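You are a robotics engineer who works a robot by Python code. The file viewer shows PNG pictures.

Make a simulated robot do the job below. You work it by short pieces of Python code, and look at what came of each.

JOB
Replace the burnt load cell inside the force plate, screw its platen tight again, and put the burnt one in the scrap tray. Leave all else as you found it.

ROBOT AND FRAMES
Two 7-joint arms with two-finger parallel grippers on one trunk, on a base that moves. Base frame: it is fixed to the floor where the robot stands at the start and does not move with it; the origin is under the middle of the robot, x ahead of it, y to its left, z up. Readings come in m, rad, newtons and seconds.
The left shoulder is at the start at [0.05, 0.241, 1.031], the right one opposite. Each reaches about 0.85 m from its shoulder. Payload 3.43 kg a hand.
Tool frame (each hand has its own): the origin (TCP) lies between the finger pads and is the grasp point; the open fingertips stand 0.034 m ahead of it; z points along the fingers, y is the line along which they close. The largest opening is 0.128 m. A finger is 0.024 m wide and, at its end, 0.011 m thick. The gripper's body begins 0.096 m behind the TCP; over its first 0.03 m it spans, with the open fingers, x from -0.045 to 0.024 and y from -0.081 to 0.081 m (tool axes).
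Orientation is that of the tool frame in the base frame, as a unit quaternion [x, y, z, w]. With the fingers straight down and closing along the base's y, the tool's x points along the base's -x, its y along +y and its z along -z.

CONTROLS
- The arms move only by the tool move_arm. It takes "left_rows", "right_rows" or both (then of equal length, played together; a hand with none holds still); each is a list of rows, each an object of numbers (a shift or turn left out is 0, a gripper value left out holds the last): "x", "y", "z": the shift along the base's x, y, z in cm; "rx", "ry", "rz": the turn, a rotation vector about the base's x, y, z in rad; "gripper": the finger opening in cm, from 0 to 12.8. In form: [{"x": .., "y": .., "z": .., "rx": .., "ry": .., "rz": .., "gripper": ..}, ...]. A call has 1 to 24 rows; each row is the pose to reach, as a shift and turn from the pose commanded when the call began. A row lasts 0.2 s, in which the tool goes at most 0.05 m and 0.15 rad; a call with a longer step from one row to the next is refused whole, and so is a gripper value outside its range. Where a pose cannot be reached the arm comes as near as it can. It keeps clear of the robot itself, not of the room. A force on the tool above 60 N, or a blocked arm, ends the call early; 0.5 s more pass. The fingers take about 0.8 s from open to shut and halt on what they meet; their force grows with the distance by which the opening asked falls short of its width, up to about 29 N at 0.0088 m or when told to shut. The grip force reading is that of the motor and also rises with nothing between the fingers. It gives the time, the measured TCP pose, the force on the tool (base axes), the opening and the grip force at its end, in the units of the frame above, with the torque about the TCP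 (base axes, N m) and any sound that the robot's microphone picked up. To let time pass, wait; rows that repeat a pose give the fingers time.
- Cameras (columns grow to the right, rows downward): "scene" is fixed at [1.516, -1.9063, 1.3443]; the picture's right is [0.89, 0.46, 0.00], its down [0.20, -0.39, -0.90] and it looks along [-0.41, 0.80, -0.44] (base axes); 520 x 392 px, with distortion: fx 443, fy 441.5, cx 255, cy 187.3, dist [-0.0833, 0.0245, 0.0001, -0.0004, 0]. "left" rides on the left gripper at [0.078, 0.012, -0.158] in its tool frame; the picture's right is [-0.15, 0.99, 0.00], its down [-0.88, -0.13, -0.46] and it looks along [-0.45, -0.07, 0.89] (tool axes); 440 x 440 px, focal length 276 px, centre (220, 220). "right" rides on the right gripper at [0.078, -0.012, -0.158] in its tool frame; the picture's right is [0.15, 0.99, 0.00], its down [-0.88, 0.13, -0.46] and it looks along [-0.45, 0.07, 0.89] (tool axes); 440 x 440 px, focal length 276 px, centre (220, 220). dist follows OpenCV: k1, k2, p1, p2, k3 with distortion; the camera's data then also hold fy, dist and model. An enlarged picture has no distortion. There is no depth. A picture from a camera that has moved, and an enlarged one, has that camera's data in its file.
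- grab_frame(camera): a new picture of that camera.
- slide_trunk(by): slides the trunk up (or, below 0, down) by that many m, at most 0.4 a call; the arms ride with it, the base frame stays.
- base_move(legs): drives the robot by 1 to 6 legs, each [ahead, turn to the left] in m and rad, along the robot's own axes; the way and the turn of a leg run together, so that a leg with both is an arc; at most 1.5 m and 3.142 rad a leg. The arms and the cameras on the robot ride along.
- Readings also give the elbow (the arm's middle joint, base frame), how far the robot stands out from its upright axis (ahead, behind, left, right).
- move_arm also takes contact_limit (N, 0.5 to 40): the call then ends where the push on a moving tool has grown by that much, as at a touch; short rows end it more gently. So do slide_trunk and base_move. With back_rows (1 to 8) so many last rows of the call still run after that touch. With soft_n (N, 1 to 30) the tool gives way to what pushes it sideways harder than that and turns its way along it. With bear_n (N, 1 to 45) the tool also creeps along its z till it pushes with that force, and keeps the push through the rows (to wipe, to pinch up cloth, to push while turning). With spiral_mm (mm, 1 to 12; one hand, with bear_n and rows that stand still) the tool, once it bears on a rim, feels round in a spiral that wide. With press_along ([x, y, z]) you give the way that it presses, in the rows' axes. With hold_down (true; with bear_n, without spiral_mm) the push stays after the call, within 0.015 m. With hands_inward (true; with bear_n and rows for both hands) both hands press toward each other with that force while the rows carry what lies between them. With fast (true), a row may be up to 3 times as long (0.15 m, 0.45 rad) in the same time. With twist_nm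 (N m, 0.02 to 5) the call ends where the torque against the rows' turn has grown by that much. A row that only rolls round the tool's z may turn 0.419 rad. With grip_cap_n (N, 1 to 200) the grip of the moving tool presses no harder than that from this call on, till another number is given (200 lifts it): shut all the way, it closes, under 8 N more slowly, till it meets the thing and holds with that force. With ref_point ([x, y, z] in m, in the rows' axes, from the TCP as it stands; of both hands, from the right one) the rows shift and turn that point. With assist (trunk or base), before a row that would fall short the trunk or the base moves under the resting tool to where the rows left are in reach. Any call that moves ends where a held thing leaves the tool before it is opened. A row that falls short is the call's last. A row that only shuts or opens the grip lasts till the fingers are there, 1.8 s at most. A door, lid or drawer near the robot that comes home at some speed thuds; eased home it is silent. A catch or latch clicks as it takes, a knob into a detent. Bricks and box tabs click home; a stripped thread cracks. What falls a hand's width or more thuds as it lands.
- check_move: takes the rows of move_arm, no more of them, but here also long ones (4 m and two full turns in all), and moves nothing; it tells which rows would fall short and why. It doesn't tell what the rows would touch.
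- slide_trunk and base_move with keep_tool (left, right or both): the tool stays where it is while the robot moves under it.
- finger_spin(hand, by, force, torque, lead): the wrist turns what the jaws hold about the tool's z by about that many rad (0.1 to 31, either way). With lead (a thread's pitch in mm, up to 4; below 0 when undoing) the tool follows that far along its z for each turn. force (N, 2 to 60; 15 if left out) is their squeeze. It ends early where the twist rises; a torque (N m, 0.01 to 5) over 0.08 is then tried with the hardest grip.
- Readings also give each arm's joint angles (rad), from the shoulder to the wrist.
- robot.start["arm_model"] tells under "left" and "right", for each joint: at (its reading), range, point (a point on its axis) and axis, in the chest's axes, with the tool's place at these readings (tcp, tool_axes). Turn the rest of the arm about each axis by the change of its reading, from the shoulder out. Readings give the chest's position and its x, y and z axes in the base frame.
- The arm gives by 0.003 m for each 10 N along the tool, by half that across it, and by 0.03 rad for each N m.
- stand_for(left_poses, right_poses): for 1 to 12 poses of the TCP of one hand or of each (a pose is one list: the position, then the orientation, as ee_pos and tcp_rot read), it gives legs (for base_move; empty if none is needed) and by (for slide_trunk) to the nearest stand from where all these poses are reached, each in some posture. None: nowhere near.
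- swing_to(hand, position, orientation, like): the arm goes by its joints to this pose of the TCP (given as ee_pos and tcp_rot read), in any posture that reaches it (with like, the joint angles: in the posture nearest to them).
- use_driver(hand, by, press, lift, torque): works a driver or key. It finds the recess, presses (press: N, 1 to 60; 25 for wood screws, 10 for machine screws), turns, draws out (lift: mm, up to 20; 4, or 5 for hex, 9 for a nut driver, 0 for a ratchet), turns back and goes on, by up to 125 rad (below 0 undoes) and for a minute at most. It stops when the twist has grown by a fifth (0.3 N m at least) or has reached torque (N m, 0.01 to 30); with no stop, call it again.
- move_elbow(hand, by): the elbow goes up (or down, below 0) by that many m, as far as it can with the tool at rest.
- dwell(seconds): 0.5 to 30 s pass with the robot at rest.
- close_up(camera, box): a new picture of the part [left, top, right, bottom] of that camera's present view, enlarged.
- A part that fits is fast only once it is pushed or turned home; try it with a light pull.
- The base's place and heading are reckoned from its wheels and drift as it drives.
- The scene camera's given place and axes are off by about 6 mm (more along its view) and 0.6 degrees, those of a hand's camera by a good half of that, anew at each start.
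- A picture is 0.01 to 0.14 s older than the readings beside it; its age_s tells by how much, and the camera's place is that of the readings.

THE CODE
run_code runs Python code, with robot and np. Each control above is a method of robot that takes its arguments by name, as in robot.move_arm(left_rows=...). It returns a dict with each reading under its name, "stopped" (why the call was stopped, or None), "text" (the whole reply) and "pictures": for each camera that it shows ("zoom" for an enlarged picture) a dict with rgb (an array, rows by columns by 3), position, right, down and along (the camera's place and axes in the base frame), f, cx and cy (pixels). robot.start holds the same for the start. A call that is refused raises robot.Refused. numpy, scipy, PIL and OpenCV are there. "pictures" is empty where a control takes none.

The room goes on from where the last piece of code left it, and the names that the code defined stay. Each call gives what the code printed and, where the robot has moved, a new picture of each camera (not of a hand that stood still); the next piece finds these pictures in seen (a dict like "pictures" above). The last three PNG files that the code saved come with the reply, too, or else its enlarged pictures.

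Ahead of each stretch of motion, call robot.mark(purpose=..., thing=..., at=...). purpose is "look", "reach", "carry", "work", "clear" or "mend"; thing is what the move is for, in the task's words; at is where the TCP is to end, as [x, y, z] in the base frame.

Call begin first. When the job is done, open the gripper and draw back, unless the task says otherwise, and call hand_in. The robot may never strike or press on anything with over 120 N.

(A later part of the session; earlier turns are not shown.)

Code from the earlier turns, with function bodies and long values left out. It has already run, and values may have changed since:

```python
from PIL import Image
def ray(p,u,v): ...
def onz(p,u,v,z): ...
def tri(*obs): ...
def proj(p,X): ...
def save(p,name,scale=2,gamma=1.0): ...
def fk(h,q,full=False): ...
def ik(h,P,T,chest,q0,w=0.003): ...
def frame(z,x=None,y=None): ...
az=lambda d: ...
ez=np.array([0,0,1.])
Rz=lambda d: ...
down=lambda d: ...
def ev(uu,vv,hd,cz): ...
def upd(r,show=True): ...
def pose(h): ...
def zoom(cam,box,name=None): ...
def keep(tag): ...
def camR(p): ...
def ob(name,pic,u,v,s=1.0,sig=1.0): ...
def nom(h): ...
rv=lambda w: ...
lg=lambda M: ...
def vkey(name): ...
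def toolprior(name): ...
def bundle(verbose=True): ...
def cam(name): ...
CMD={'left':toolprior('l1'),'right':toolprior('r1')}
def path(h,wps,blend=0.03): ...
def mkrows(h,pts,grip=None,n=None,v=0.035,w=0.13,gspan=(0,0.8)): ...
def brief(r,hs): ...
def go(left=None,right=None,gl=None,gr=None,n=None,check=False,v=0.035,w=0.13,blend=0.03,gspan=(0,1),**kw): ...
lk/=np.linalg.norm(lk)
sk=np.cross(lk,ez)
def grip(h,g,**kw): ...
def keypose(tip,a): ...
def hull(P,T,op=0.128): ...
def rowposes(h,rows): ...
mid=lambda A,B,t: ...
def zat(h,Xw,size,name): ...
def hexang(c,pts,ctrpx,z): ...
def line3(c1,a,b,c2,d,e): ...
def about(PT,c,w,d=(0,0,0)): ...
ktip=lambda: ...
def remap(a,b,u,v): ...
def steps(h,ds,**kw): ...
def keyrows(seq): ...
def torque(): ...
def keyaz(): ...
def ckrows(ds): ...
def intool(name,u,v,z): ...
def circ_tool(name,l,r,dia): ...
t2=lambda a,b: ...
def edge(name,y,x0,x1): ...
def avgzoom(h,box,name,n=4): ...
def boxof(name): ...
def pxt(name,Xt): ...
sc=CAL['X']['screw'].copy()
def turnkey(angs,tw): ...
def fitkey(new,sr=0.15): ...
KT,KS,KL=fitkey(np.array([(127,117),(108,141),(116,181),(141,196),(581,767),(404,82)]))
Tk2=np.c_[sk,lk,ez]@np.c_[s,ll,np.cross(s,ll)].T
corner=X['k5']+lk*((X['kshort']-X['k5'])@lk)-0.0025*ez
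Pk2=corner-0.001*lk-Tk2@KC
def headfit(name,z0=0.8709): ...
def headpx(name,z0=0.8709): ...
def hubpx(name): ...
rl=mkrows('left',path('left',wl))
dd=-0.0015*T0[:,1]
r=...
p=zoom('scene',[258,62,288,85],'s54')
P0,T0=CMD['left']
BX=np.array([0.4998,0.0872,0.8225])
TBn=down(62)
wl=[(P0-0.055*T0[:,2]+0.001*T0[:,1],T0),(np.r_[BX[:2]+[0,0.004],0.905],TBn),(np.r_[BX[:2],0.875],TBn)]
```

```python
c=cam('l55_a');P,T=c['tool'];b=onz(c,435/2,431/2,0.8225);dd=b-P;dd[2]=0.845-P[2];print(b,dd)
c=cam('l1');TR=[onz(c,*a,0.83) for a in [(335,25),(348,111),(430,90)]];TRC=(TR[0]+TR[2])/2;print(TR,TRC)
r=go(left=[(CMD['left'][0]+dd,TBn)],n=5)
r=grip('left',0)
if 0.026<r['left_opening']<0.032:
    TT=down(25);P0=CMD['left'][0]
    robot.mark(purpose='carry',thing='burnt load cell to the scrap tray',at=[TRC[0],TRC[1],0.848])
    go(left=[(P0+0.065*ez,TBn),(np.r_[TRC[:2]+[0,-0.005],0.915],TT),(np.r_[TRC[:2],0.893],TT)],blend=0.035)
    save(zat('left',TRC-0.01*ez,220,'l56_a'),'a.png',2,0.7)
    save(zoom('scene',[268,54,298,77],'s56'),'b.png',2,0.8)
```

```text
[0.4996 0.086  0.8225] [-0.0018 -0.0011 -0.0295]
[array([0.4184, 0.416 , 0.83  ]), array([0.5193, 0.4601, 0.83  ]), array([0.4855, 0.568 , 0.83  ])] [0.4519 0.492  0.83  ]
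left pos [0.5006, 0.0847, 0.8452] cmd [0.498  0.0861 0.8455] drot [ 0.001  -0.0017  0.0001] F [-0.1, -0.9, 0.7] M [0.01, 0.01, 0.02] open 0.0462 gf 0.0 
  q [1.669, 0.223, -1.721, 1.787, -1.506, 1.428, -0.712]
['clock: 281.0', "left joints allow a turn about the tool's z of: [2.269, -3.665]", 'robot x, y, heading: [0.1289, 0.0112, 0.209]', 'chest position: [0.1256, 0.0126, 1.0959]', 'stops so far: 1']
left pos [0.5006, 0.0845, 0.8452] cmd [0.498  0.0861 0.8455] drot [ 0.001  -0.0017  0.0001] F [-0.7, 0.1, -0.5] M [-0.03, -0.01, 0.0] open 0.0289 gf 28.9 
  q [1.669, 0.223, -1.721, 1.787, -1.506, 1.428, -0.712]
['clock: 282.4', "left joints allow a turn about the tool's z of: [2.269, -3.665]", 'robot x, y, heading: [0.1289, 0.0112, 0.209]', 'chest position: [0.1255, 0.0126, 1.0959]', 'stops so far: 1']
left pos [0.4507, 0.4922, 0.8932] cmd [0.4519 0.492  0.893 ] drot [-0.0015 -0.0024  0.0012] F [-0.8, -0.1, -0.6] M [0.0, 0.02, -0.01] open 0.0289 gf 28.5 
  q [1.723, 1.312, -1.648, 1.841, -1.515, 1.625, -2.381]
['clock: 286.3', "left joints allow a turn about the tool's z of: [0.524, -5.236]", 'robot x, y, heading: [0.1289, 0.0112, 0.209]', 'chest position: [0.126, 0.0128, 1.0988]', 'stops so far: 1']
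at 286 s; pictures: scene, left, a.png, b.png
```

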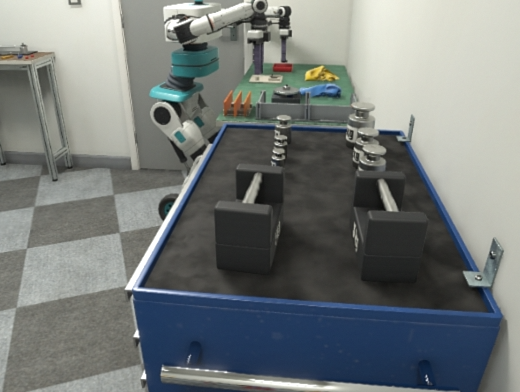

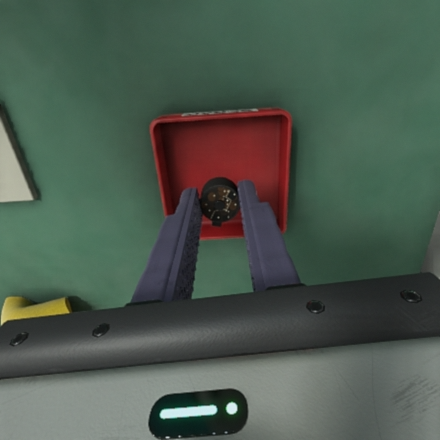

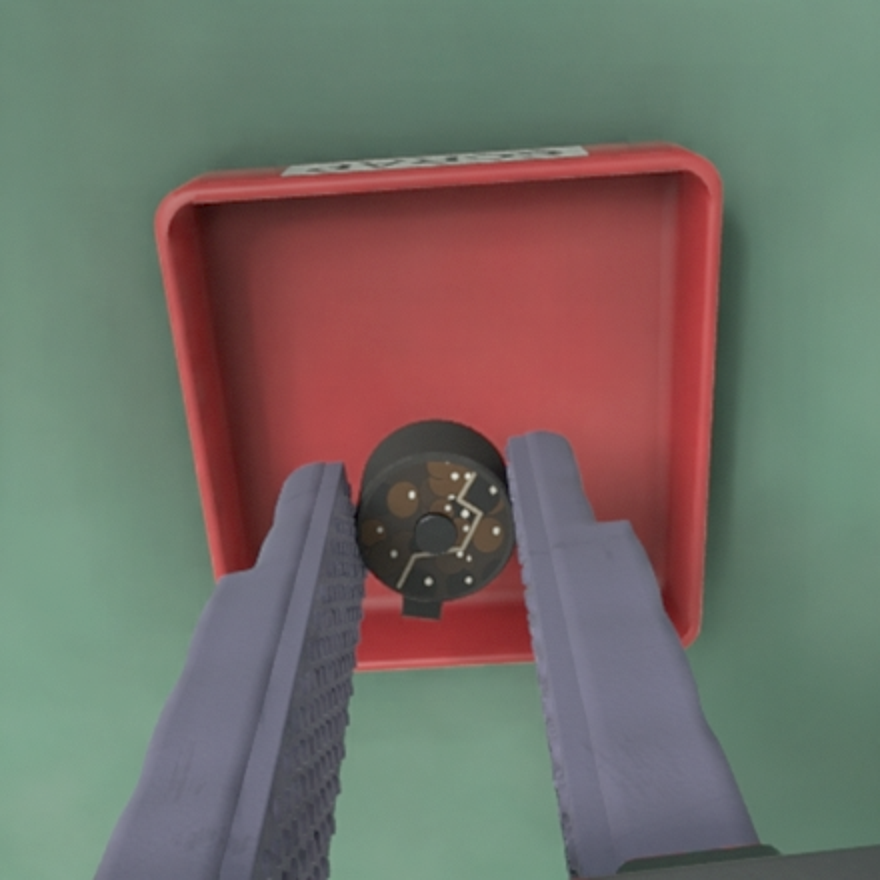

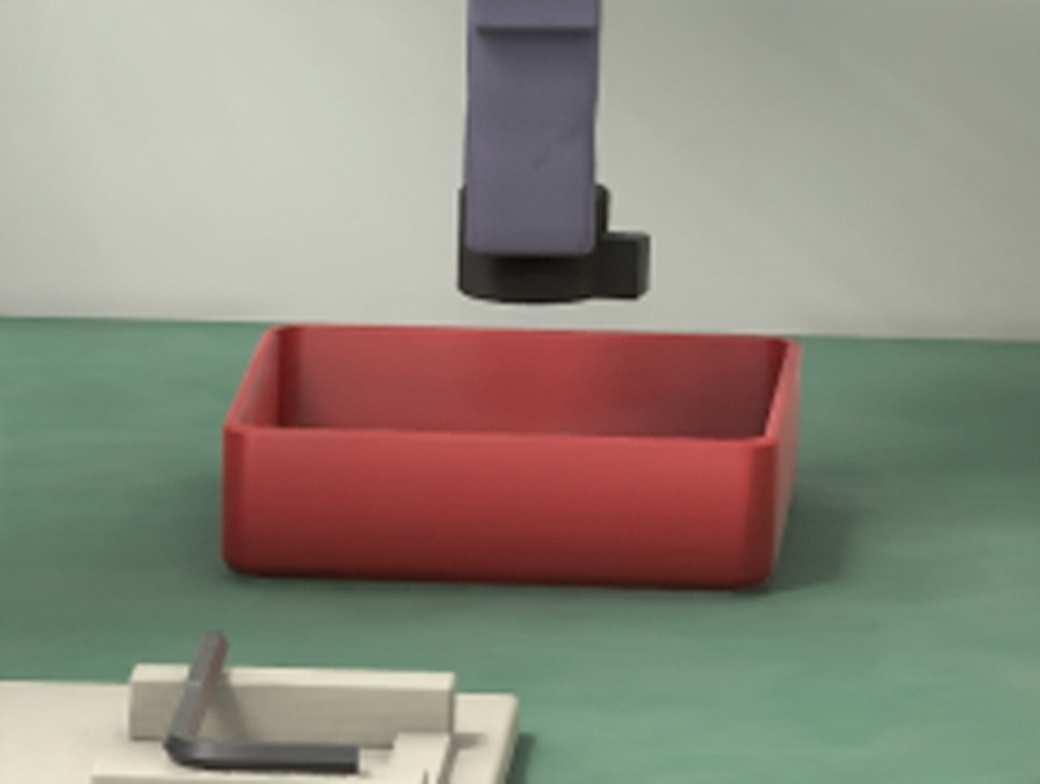

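```python
p=zoom('left',[174,68,264,158],'l56_b');a=Image.fromarray(p['rgb']).rotate(-3.8+180,Image.BICUBIC).crop((0,195,440,245)).resize((880,600),Image.BICUBIC);a.save('a.png')
```

```text
at 286 s; pictures: a.png
```

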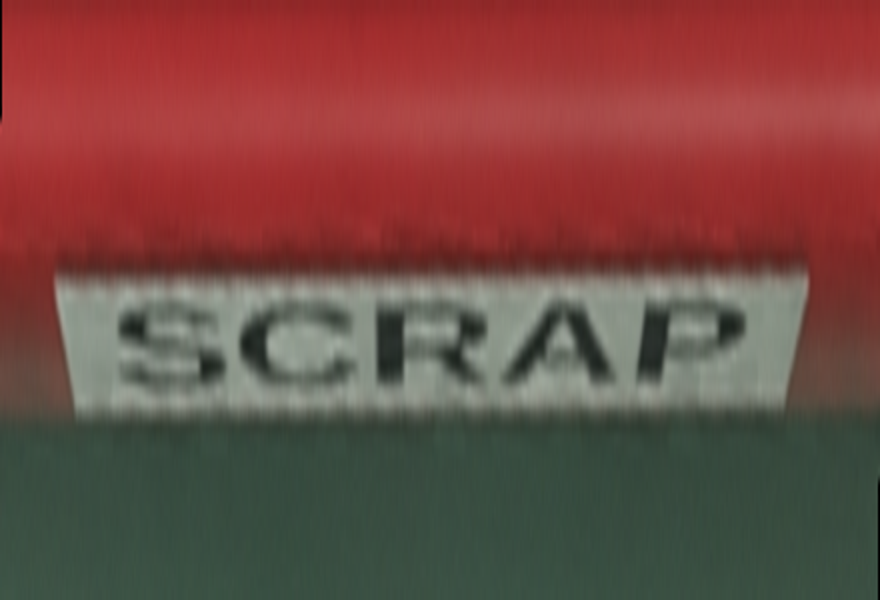

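```python
r=steps('left',[(-0.003*min(1,-z/0.02),0,z) for z in (-0.004,-0.012,-0.022,-0.031,-0.037,-0.040,-0.042,-0.044,-0.046,-0.048,-0.050)],contact_limit=3)
if r['left_ee_pos'][2]<0.853:
    robot.mark(purpose='clear',thing='burnt load cell in the scrap tray',at=[0.45,0.40,1.0])
    grip('left',4.6)
    P0,T0=CMD['left']
    go(left=[(P0+0.10*ez,T0),([0.45,0.40,1.0],down(20))],right=[([0.58,-0.22,1.02],down(12))],gl=8,gr=8,gspan=(0.45,1),blend=0.04)
    save(zat('left',TRC-0.01*ez,130,'l57_a'),'a.png',2,0.8)
    a=zat('left',corner+0.02*lk-0.03*sk,190,'l57_b');b=zat('right',sc-0.03*ez,110,'r57_a');save(np.hstack([a['rgb'],b['rgb']]),'c.png',1.5,0.8)
    save(zoom('scene',[210,45,360,135],'s57'),'b.png',2,0.9)
```

```text
left pos [0.4502, 0.4923, 0.8489] cmd [0.4502 0.4923 0.8489] drot [0. 0. 0.] F [1.4, 0.6, 0.3] M [0.02, -0.02, 0.0] open 0.0289 gf 29.1 
  q [1.63, 1.321, -1.681, 1.852, -1.571, 1.513, -2.381]
['clock: 289.3', "left joints allow a turn about the tool's z of: [0.524, -5.236]", 'robot x, y, heading: [0.1289, 0.0112, 0.209]', 'chest position: [0.1259, 0.0128, 1.0988]', 'stops so far: 1', "stopped in row 10 (left hand): the force on the tool changed by as much as was asked; the commanded pose now lies on the row's line, as far along as the tool got"]
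left pos [0.4502, 0.4923, 0.8488] cmd [0.4502 0.4923 0.8489] drot [-0.     0.     0.002] F [0.3, 0.4, -0.1] M [0.0, 0.03, 0.01] open 0.0459 gf 0.0 
  q [1.63, 1.321, -1.681, 1.852, -1.571, 1.513, -2.379]
['clock: 289.9', "left joints allow a turn about the tool's z of: [0.524, -5.236]", 'robot x, y, heading: [0.1289, 0.0112, 0.209]', 'chest position: [0.1259, 0.0128, 1.0988]', 'stops so far: 1']
left pos [0.4509, 0.3995, 1.0013] cmd [0.45 0.4  1.  ] drot [0.0059 0.001  0.0026] F [1.0, 0.5, 0.1] M [-0.04, 0.03, 0.0] open 0.0799 gf 0.0 
  q [1.899, 1.127, -1.504, 1.932, -1.307, 1.861, -2.147]
right pos [0.5797, -0.219, 1.0215] cmd [ 0.58 -0.22  1.02] drot [ 0.0004 -0.004  -0.0012] F [0.8, 0.3, 0.3] M [0.02, -0.04, 0.03] open 0.0799 gf 0.0 
  q [1.871, 1.124, -1.408, 1.89, -1.3, 1.932, -2.318]
['clock: 292.2', "left joints allow a turn about the tool's z of: [0.873, -5.236]", "right joints allow a turn about the tool's z of: [5.411, -0.698]", 'robot x, y, heading: [0.1289, 0.0112, 0.209]', 'chest position: [0.126, 0.0128, 1.0986]', 'stops so far: 1']
at 292 s; pictures: scene, right, left, a.png, c.png, b.png
```

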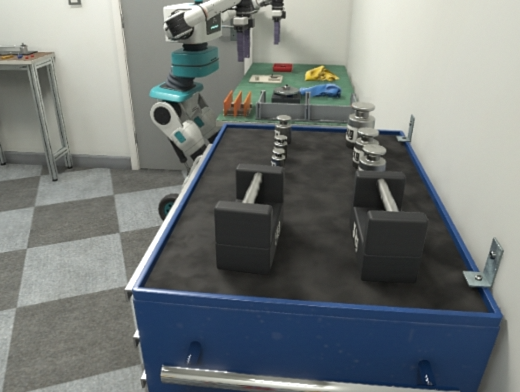

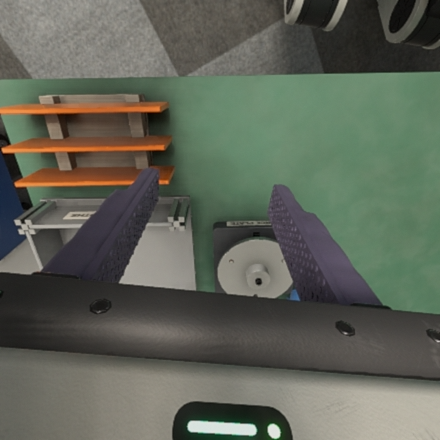

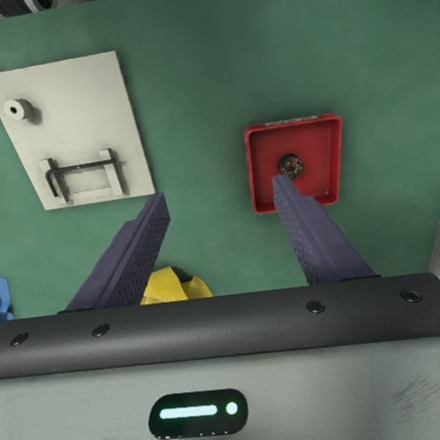

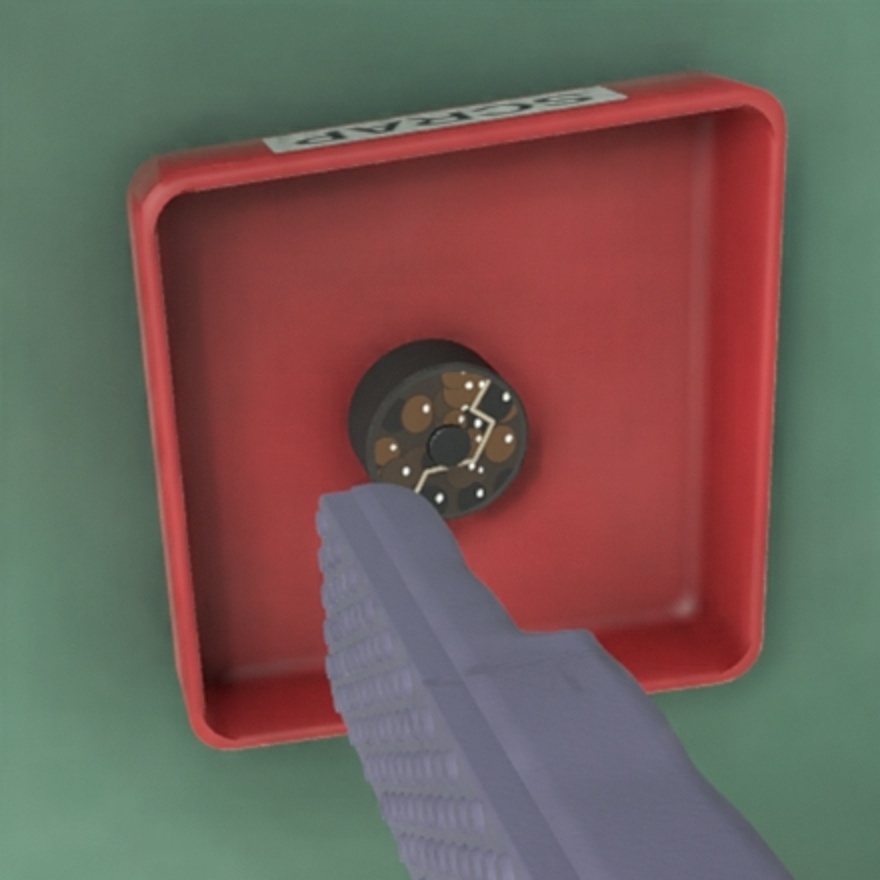

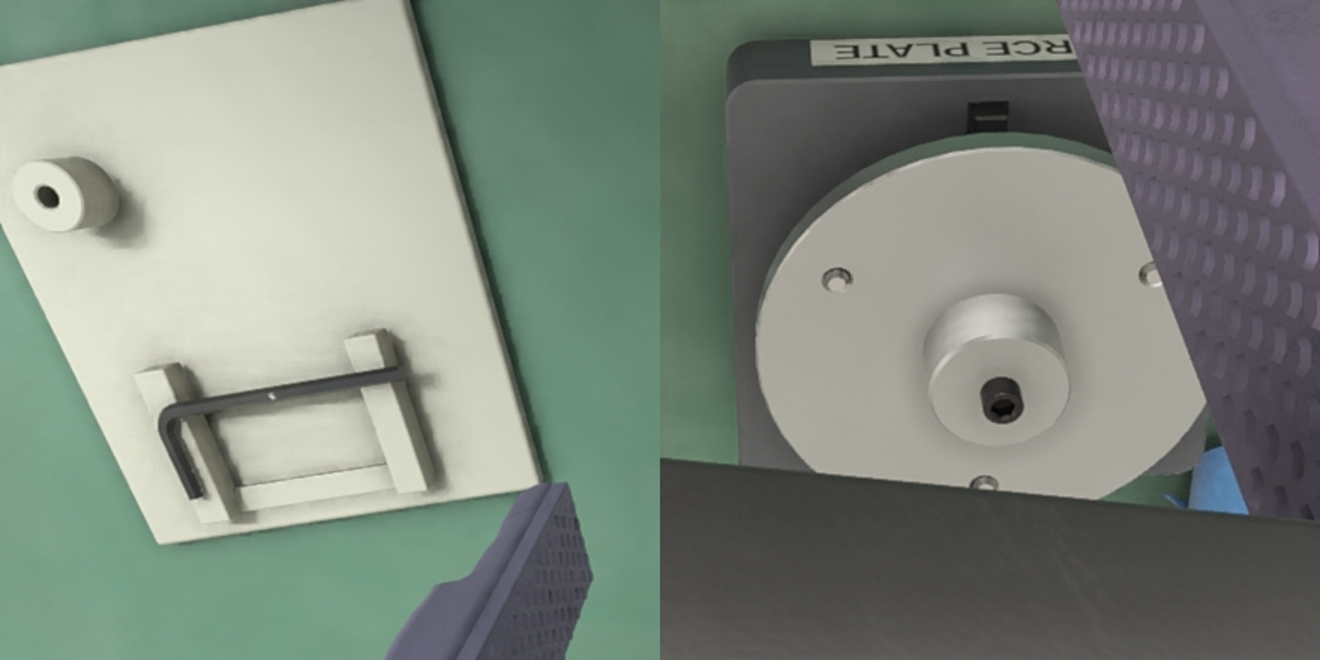

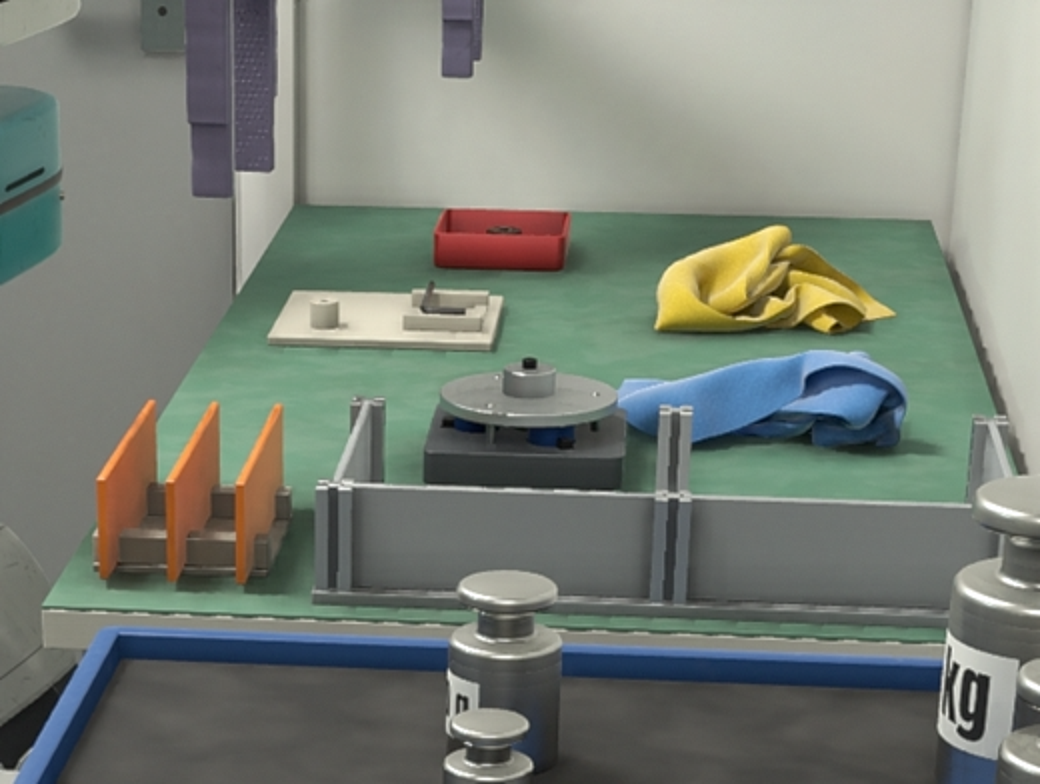

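Request:
hand_in()

```text
Handed in.
```

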